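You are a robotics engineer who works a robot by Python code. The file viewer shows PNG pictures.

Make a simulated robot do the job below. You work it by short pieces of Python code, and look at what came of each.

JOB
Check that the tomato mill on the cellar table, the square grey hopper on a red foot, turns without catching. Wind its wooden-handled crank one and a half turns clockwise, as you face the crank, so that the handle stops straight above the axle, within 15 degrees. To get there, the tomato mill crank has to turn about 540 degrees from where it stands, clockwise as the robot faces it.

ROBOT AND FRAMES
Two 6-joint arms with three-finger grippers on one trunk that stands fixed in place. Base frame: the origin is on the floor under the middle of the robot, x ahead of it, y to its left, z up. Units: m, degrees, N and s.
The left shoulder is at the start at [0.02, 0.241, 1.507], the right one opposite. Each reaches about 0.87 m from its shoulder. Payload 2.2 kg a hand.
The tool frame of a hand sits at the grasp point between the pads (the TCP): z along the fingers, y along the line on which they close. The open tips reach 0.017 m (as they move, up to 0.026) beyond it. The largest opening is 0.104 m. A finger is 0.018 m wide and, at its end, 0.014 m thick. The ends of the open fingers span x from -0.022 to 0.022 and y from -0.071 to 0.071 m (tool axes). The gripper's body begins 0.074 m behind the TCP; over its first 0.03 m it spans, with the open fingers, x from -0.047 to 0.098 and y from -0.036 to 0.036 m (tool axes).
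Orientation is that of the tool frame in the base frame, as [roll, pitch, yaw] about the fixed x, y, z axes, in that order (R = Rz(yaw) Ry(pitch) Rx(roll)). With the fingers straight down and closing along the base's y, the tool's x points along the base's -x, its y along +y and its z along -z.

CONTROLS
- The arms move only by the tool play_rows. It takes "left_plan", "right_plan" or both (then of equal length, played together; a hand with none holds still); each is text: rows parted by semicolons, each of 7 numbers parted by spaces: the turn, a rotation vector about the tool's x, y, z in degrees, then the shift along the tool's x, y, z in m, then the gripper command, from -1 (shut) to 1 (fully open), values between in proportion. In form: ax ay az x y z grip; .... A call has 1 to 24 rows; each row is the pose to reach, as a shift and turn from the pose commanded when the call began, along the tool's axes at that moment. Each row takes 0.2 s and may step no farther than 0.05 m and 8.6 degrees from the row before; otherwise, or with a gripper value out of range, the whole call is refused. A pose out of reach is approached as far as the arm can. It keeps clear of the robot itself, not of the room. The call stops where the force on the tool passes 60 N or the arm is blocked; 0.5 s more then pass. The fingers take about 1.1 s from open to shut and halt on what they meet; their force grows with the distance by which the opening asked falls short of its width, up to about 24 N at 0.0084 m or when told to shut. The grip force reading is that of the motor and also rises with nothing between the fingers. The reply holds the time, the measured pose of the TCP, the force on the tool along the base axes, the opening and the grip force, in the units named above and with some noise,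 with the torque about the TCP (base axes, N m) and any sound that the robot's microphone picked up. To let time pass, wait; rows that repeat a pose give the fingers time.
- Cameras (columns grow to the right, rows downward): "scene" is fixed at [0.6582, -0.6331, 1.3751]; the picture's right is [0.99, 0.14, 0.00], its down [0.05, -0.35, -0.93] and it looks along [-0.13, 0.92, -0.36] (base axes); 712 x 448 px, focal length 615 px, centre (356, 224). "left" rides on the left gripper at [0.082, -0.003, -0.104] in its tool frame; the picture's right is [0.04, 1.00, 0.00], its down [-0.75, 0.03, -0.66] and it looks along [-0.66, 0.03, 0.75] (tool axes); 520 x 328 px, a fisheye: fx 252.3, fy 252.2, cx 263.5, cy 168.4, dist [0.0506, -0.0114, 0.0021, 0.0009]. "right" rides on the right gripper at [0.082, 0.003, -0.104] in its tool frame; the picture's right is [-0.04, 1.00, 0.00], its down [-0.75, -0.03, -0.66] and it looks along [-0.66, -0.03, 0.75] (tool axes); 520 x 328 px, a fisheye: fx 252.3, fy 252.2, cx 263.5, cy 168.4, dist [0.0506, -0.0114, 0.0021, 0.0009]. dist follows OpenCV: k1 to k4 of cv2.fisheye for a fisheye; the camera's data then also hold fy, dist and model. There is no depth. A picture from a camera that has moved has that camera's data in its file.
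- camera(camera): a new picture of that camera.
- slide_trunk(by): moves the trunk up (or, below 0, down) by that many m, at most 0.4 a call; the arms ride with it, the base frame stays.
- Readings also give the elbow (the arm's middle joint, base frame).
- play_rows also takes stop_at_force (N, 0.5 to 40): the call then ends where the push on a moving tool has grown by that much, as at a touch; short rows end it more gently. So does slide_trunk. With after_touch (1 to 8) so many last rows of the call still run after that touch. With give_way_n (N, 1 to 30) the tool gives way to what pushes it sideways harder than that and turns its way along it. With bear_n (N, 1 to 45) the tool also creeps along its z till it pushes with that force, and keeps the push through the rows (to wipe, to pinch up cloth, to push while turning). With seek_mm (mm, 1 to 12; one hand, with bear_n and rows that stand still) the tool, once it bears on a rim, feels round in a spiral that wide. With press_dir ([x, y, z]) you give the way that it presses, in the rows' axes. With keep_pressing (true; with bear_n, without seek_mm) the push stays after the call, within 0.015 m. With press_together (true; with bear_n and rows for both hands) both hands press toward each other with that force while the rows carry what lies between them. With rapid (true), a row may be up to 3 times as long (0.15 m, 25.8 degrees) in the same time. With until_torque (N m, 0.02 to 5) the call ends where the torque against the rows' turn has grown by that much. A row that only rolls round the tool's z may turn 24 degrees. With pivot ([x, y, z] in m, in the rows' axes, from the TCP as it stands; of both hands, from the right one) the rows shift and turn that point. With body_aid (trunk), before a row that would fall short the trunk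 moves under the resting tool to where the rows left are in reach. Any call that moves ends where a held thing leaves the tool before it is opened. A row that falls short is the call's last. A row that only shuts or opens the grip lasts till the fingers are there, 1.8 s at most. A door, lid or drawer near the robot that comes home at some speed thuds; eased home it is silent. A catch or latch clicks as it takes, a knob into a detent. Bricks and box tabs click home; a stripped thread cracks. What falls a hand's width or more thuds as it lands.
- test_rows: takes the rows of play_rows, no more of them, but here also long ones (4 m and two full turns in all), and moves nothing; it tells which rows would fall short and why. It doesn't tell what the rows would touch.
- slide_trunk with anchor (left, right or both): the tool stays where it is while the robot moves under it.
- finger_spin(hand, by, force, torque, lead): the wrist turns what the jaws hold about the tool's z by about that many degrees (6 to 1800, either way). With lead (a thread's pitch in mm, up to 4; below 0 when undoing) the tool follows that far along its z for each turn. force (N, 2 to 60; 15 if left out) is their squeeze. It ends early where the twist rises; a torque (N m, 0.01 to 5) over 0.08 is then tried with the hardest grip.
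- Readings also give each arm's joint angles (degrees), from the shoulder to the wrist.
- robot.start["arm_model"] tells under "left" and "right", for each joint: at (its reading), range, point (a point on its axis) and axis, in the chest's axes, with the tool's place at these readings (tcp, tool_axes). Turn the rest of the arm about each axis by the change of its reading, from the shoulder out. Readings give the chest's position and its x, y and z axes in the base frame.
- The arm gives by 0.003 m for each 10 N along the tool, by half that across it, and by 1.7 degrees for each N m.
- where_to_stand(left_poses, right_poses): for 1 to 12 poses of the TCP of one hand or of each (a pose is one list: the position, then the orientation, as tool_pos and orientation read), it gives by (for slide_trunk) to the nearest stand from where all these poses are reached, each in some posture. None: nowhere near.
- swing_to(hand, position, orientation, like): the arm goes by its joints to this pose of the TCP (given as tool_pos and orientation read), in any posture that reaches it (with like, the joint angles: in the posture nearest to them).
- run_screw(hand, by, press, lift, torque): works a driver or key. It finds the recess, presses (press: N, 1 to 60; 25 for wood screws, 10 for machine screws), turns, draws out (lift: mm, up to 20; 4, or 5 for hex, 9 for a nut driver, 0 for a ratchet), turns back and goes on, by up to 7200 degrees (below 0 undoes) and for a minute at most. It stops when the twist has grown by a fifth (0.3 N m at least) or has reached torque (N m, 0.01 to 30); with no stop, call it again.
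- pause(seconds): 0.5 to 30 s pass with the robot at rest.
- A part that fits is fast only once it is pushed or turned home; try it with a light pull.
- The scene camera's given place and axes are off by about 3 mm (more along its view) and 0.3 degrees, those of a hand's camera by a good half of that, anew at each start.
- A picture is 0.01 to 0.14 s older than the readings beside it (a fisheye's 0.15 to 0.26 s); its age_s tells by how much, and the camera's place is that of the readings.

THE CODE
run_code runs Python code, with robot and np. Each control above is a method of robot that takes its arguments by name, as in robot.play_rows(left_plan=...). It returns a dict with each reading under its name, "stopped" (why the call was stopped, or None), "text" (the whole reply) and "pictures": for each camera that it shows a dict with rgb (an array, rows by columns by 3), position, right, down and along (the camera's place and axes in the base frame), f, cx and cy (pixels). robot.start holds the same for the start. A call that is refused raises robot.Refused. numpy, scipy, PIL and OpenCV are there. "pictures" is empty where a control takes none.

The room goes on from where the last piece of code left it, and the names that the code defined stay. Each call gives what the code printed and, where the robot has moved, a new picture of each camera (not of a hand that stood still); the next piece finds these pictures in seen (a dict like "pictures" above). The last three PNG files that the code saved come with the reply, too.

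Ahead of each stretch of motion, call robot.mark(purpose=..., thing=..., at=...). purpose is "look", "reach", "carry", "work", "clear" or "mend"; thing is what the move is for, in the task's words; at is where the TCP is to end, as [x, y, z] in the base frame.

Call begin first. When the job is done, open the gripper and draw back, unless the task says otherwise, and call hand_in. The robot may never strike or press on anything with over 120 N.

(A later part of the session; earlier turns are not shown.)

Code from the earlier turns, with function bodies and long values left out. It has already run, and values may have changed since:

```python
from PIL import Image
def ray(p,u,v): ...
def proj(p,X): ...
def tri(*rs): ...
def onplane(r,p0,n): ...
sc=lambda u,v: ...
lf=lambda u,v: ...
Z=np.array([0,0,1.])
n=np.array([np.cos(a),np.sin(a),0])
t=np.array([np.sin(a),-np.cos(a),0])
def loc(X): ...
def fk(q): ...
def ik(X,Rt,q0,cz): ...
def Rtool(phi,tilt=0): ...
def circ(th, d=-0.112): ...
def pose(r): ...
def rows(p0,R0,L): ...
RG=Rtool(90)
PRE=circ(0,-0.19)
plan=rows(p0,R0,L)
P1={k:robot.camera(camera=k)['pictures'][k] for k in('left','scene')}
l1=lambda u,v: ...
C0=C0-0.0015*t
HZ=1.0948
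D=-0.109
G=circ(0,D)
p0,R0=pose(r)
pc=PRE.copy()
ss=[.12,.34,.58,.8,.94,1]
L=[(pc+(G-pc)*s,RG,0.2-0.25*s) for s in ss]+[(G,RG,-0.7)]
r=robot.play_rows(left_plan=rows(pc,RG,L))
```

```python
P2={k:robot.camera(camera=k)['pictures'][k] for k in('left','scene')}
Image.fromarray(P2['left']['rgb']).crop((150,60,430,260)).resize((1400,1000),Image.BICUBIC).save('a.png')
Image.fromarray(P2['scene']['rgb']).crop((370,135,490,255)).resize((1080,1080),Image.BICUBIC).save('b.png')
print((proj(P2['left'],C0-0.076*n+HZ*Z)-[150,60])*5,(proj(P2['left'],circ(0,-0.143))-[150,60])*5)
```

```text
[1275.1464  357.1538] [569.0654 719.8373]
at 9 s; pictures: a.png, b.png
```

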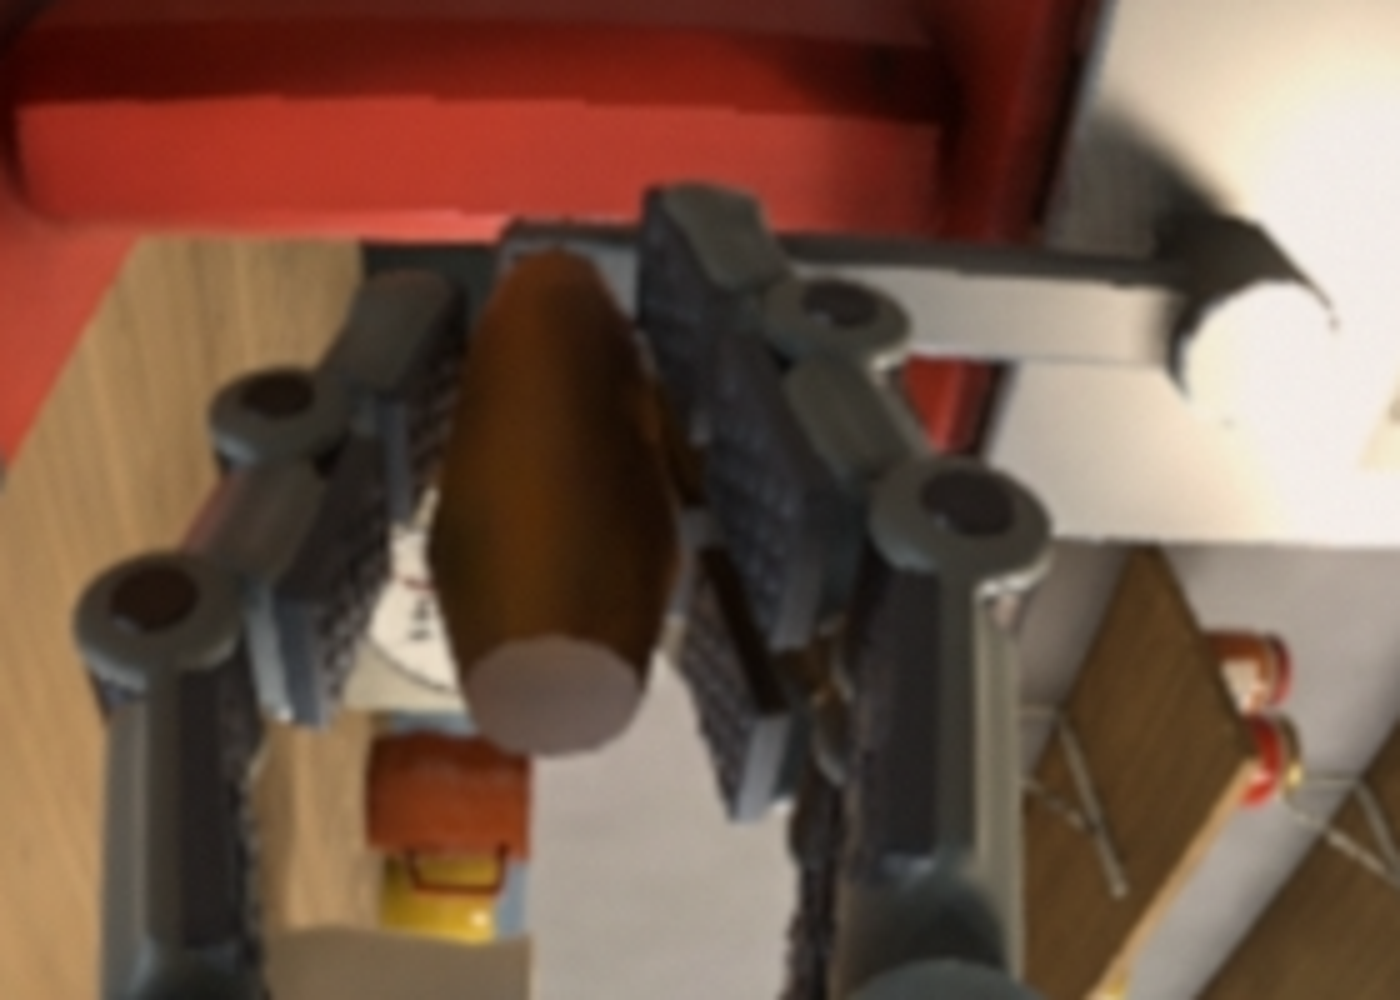

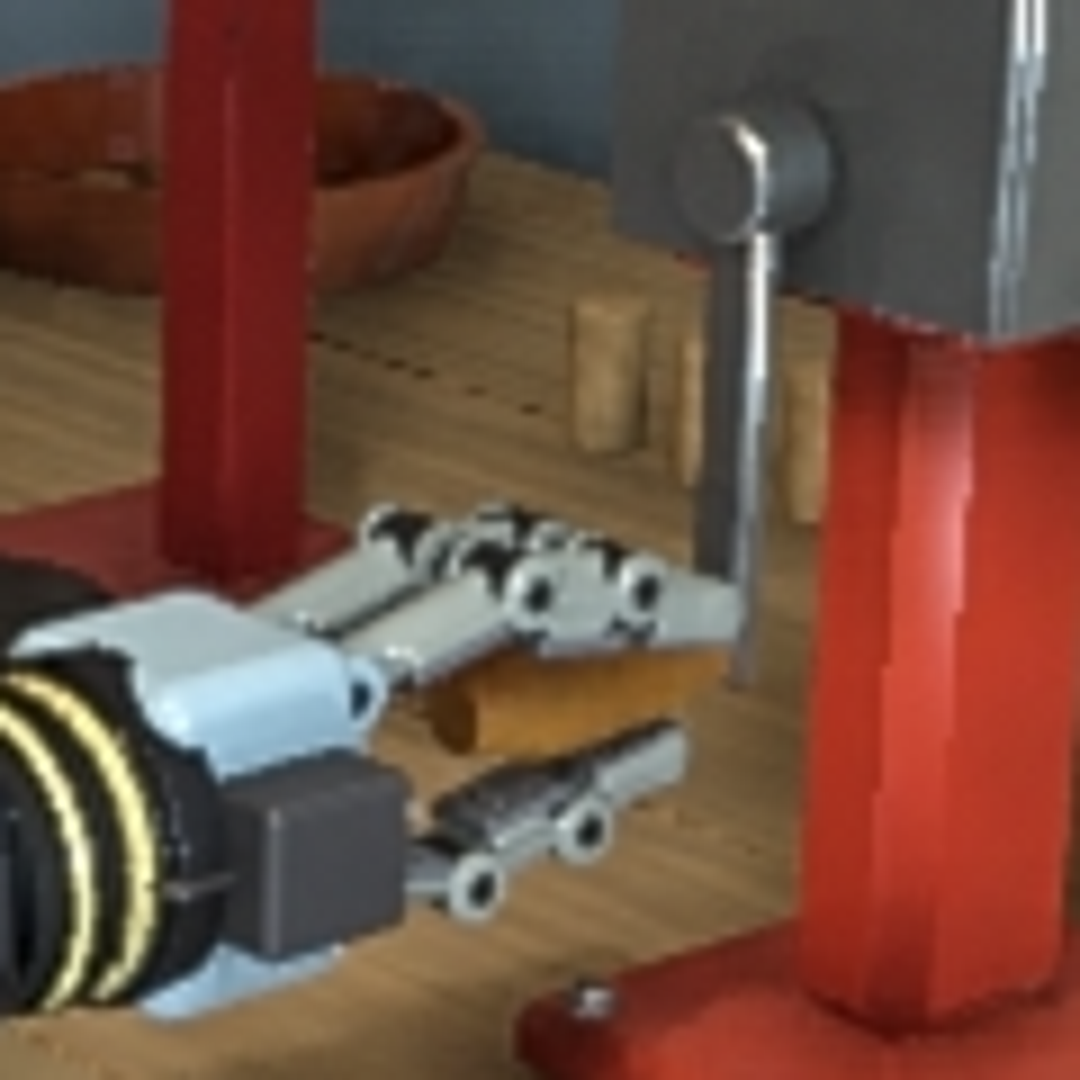

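```python
def wind(a0,ths,g=-0.7,**kw):
    L=[(circ(th,D),RG,g) for th in ths]
    r=robot.play_rows(left_plan=rows(circ(a0,D),RG,L),**kw)
    p,R=pose(r); l=loc(p); F=np.array(r['left_force']); m=np.array(r['left_moment'])
    th=np.arctan2(-l[1],-(l[2]-HZ)); rad=-Z*np.cos(th)-t*np.sin(th); tan=Z*np.sin(th)-t*np.cos(th)
    print('stopped',r['stopped'],'angle',np.degrees(th)%360,'r',np.hypot(l[1],l[2]-HZ),'n',l[0])
    print('F rad,tan,ax',F@rad,F@tan,F@n,'Mn',m@n)
    print('\n'.join(x for x in r['text'].split('\n') if not x.startswith(('right','chest','trunk'))))
    return r
robot.mark(purpose='work',thing='tomato mill crank',at=[float(x) for x in circ(90,D)])
r=wind(0,[3,9,17,26,36,46,56,66,76,85,90])
```

```text
stopped None angle 89.42583468324203 r 0.09979136114805884 n -0.10931937243010567
F rad,tan,ax -2.0380591227605502 -2.32053971754691 3.0333826714445054 Mn 0.09209609995255995
time_s: 11.8
left_tool_pos: [0.5761, 0.5078, 1.0938]
left_orientation: [90.2, -0.5, 134.9]
left_force: [3.6, 0.7, -2.3]
left_moment: [0.03, 0.1, -0.04]
left_opening: 0.0202
left_finger_force: 11.3
left_joint angles: [11.9, 20.4, 0.0, 96.9, -53.3, -49.8, -23.8]
left_elbow: [0.1129, 0.362, 1.0284]
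left joints allow a turn about the tool's z of: [150.0, -190.0]
at 12 s; pictures: scene, left
```

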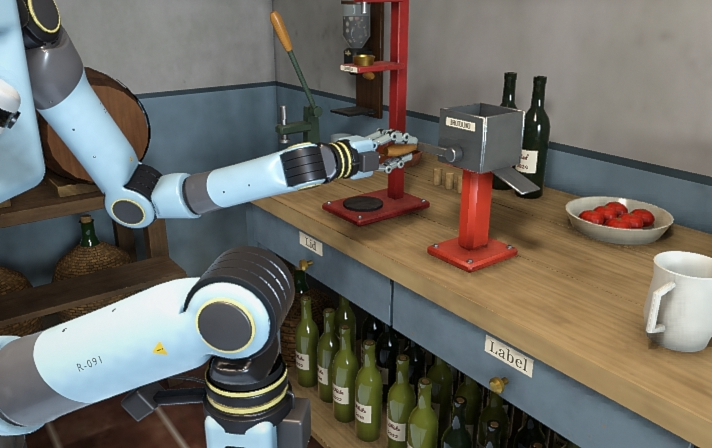

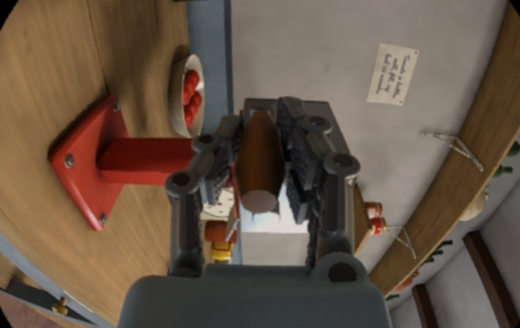

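```python
Image.fromarray(seen['left']['rgb']).crop((355,30,435,115)).rotate(90,expand=True).resize((850,800),Image.BICUBIC).save('a.png')
robot.mark(purpose='work',thing='tomato mill crank',at=[float(x) for x in circ(315,D)])
r=wind(90,[95]+list(np.linspace(104,309,20))+[315])
```

```text
stopped None angle 313.53921981075626 r 0.09987646908105947 n -0.10772837687328427
F rad,tan,ax 1.1569093825122512 -1.7891195074883965 5.861792564444737 Mn 0.12732781045073968
time_s: 16.6
left_tool_pos: [0.6994, 0.3876, 1.026]
left_orientation: [90.0, 0.0, 135.0]
left_force: [5.6, 2.7, 0.5]
left_moment: [0.08, 0.1, -0.05]
left_opening: 0.0194
left_finger_force: 10.7
left_joint angles: [33.0, -0.4, 0.0, 56.8, -91.5, -45.2, 1.5]
left_elbow: [0.2315, 0.2386, 1.0653]
left joints allow a turn about the tool's z of: [170.0, -170.0]
at 17 s; pictures: scene, left, a.png
```

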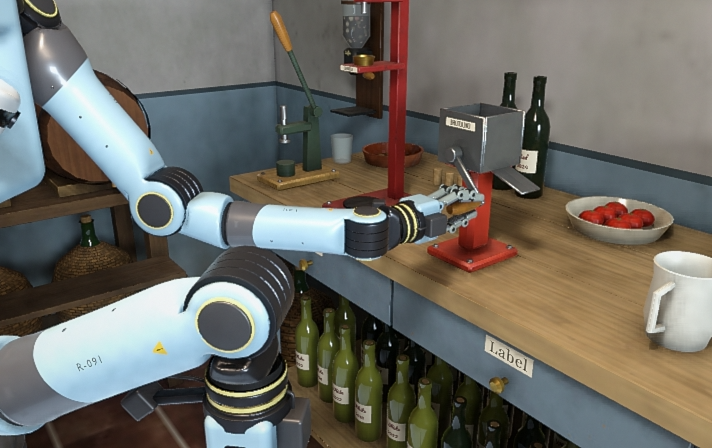

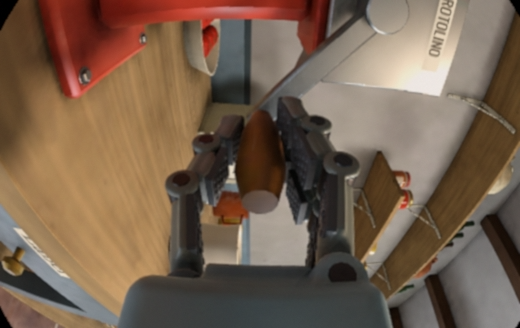

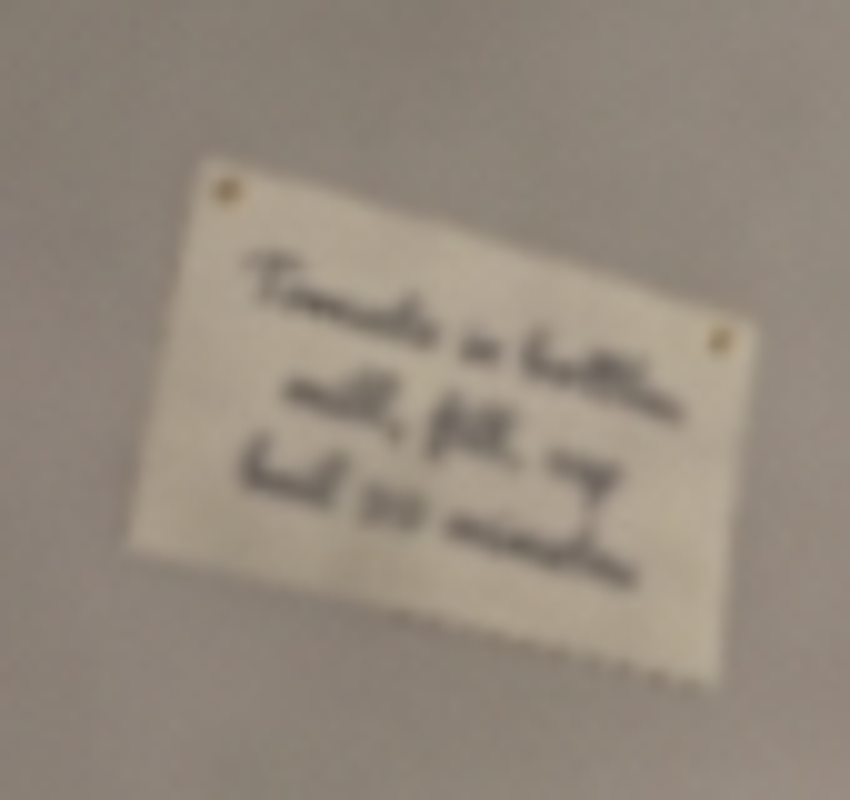

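```python
robot.mark(purpose='work',thing='tomato mill crank',at=[float(x) for x in circ(540.5,D)])
r=wind(315,[320]+list(np.linspace(329,530,20))+[537,540.5])
```

```text
stopped None angle 180.47202524848598 r 0.1022034683137388 n -0.10747858862869418
F rad,tan,ax 2.2825598504873996 -2.126361720591514 3.9671786400597133 Mn 0.10564576622880992
time_s: 21.5
left_tool_pos: [0.6488, 0.4382, 1.197]
left_orientation: [89.8, -0.2, 135.2]
left_force: [1.3, 4.3, 2.3]
left_moment: [0.16, -0.01, 0.04]
left_opening: 0.0215
left_finger_force: 14.3
left_joint angles: [29.5, 7.4, 0.0, 93.6, -55.2, -53.7, -41.4]
left_elbow: [0.2142, 0.2831, 1.0521]
left joints allow a turn about the tool's z of: [130.0, -210.0]
at 21 s; pictures: scene, left
```

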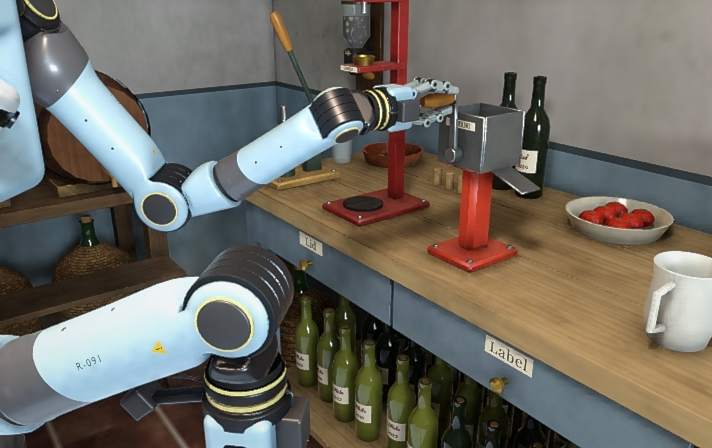

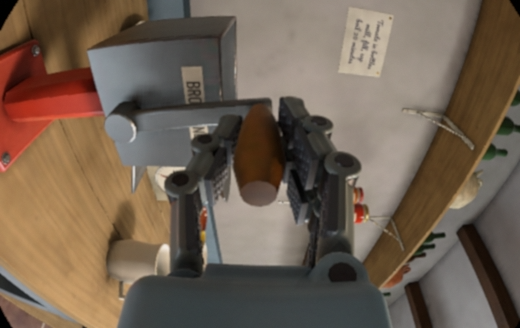

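```python
pc=circ(540.5,D); END=pc-0.13*n
L=[(pc,RG,0.1)]+[(pc-d*n,RG,g) for d,g in [(.008,.25),(.026,.4),(.05,.6),(.076,.8),(.102,1),(.121,1),(.13,1)]]
robot.mark(purpose='clear',thing='tomato mill crank handle',at=[float(x) for x in END])
r=robot.play_rows(left_plan=rows(pc,RG,L)); print(r['text'])
P3={k:robot.camera(camera=k)['pictures'][k] for k in('left','scene')}
Image.fromarray(P3['left']['rgb']).resize((1560,984),Image.BICUBIC).save('a.png')
Image.fromarray(P3['scene']['rgb']).crop((400,70,560,280)).resize((960,1260),Image.BICUBIC).save('b.png')
for th in(165,180,195): print(th,proj(P3['left'],circ(th,-0.143))*3,(proj(P3['scene'],circ(th,-0.143))-[400,70])*6)
```

```text
time_s: 24.3
left_tool_pos: [0.5678, 0.3546, 1.1936]
left_orientation: [90.0, -0.3, 135.1]
left_force: [-0.9, -0.8, 0.5]
left_moment: [0.02, 0.01, -0.02]
left_opening: 0.1036
left_finger_force: 0.1
left_joint angles: [17.5, -8.4, 0.0, 112.1, -64.6, -53.8, -50.8]
left_elbow: [0.1499, 0.1891, 1.019]
left hand out of reach, approached as far as the arm can: row 7 (row 7: the arm would meet the robot's body; short by 0.006 m and 0.0 degrees)
right_tool_pos: [0.5162, -0.2407, 0.9455]
right_orientation: [-179.9, 0.0, -180.0]
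right_force: [-0.1, -1.1, -0.6]
right_moment: [-0.02, -0.01, -0.01]
right_opening: 0.104
right_finger_force: 0.0
right_joint angles: [29.7, 0.0, 0.0, 86.4, 0.0, -115.3, 0.0]
right_elbow: [0.2139, -0.2401, 1.0499]
left joints allow a turn about the tool's z of: [120.0, -220.0]
trunk travel left (down, up): [-0.529, 0.213]
chest position: [0.0033, 0.0006, 1.3366]
chest axes: [[0.9999, 0.0, -0.0139], [0.0, 1.0, 0.0001], [0.0139, -0.0001, 0.9999]]
165 [784.3942 176.7559] [ 86.3408 198.8194]
180 [794.3061 272.6955] [148.6802 199.44  ]
195 [778.4938 357.6331] [212.3987 224.8925]
at 24 s; pictures: scene, left, a.png, b.png
```

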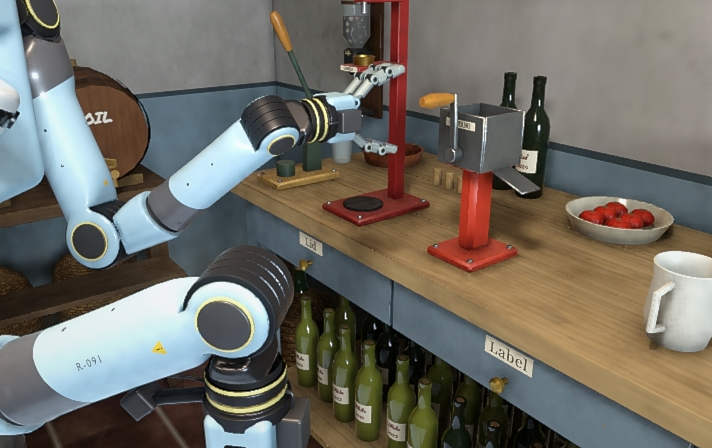

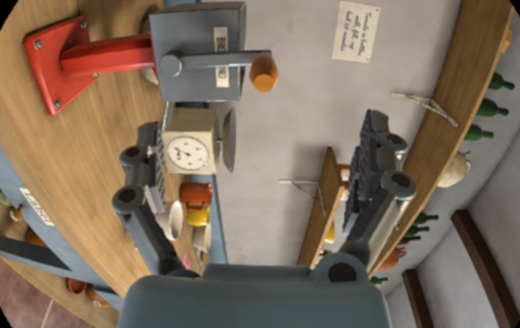

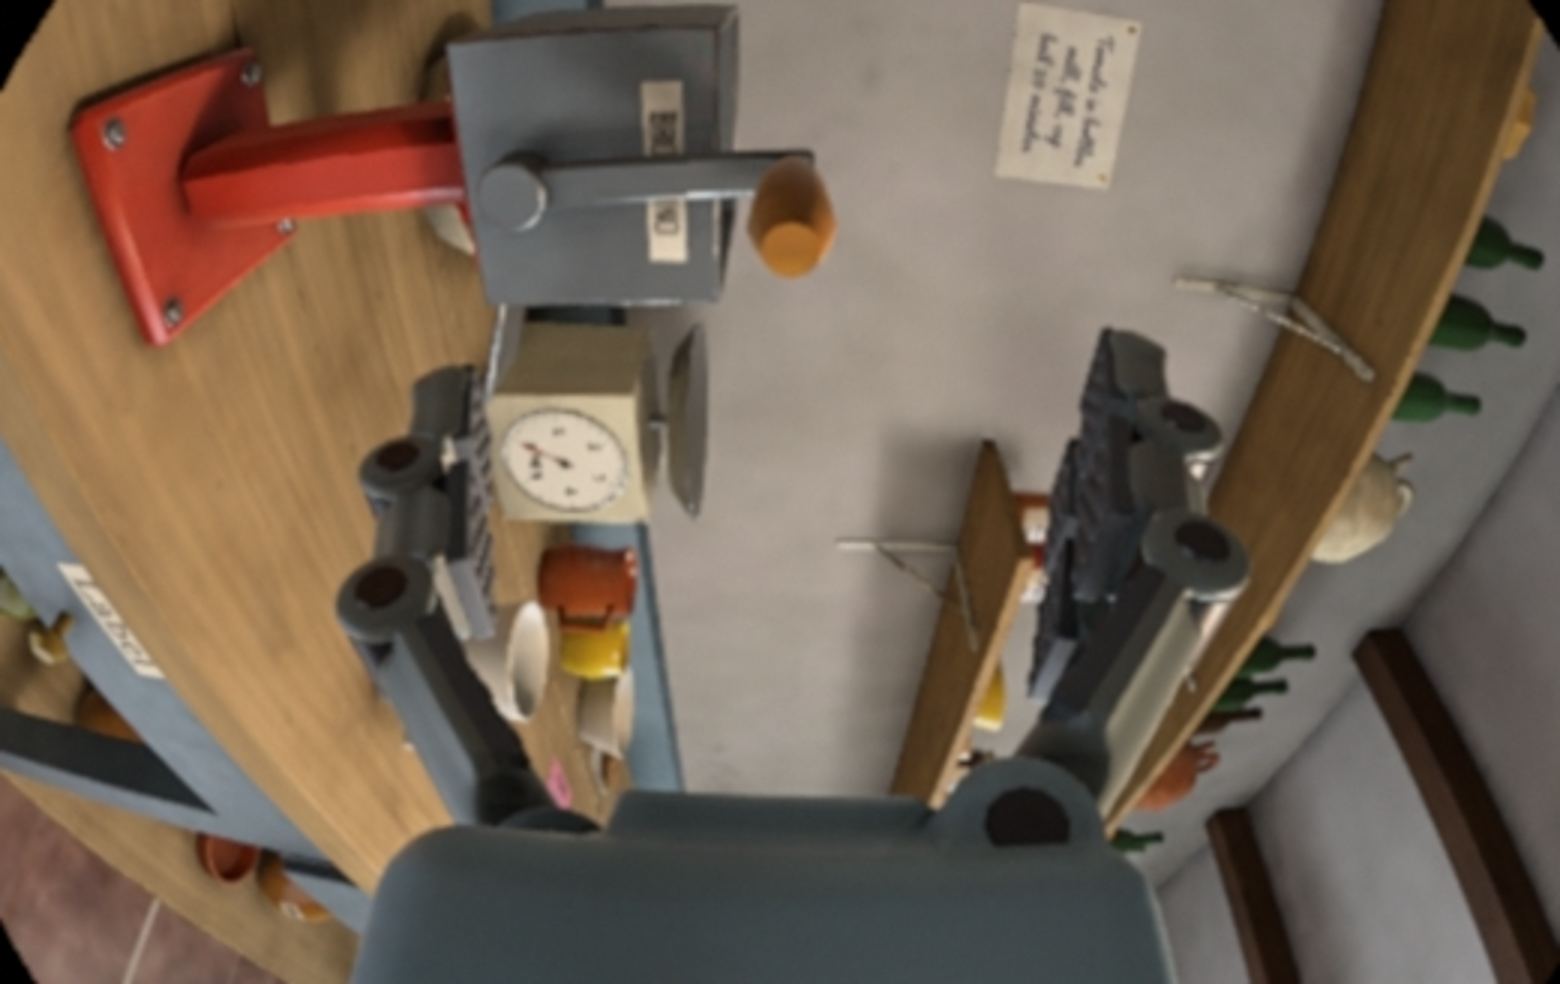

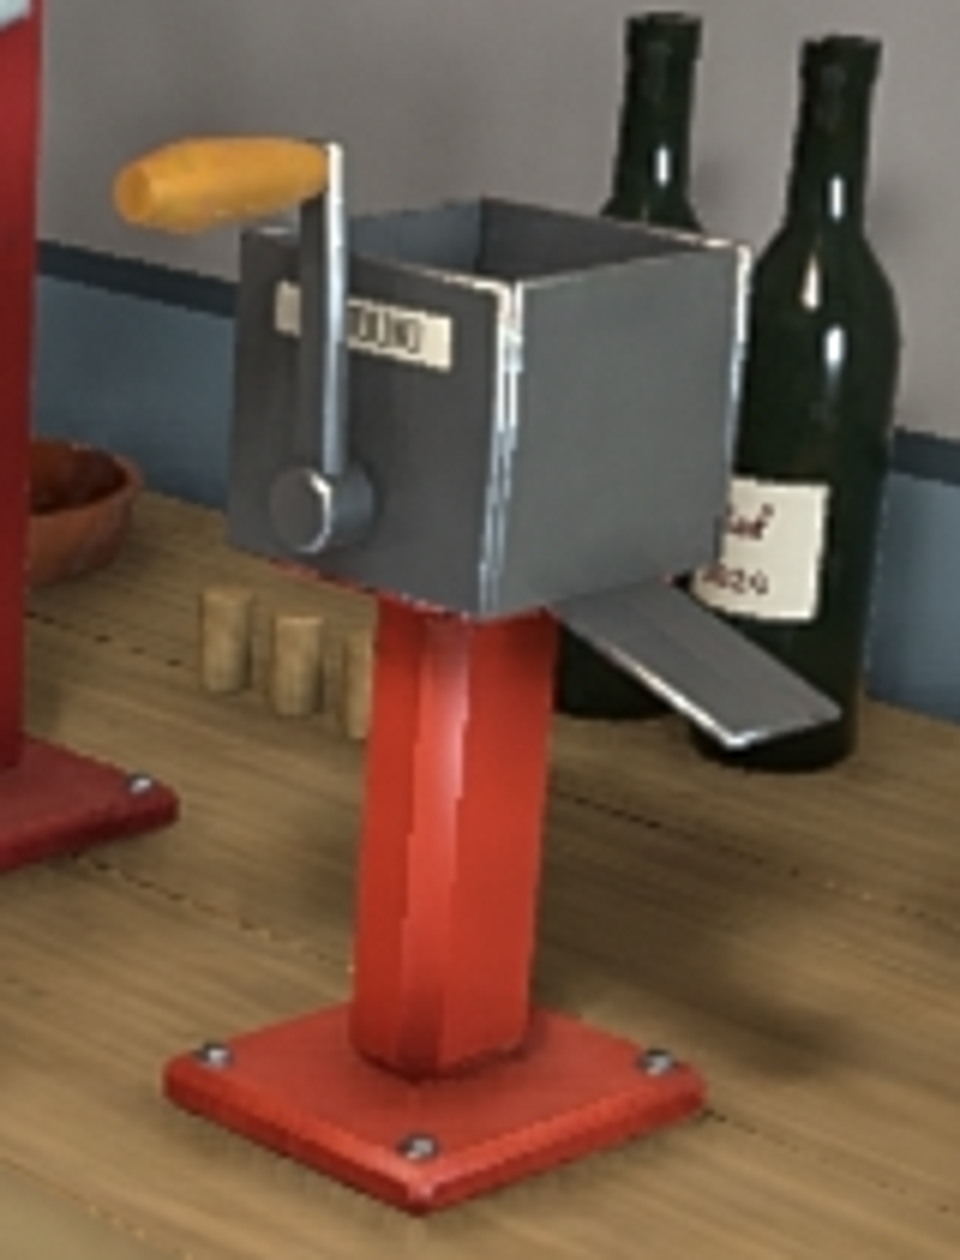

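```python
X,e=tri(ray(P3['left'],790/3,247/3),ray(P3['scene'],400+132/6,70+195/6))
H,e2=tri(ray(P3['left'],511/3,197/3),ray(P3['scene'],400+298/6,70+508/6))
a_,b_=loc(X),loc(H); print(a_,b_,e,e2,'deg from top',np.degrees(np.arctan2(a_[1]-b_[1],a_[2]-b_[2])))
im=robot.camera(camera='scene')['pictures']['scene']['rgb']
def cen(im):
    c=im[85:115,412:460].astype(int); m=(c[...,0]>140)&(c[...,0]-c[...,2]>80); return np.argwhere(m).mean(0)
print(cen(seen['scene']['rgb']),cen(im), 'tcp',loc(pose(r)[0]))
```

```text
[-0.1426 -0.0072  1.1942] [-0.0766  0.0001  1.0963] [0.0008, 0.0008] [0.0007, 0.0007] deg from top -4.274775746028143
[14.4462 23.958 ] [14.4436 23.9685] tcp [-0.2239  0.0023  1.1936]
at 24 s; pictures: none, as the robot has not moved
```

Request:
hand_in()

```text
Handed in.
```

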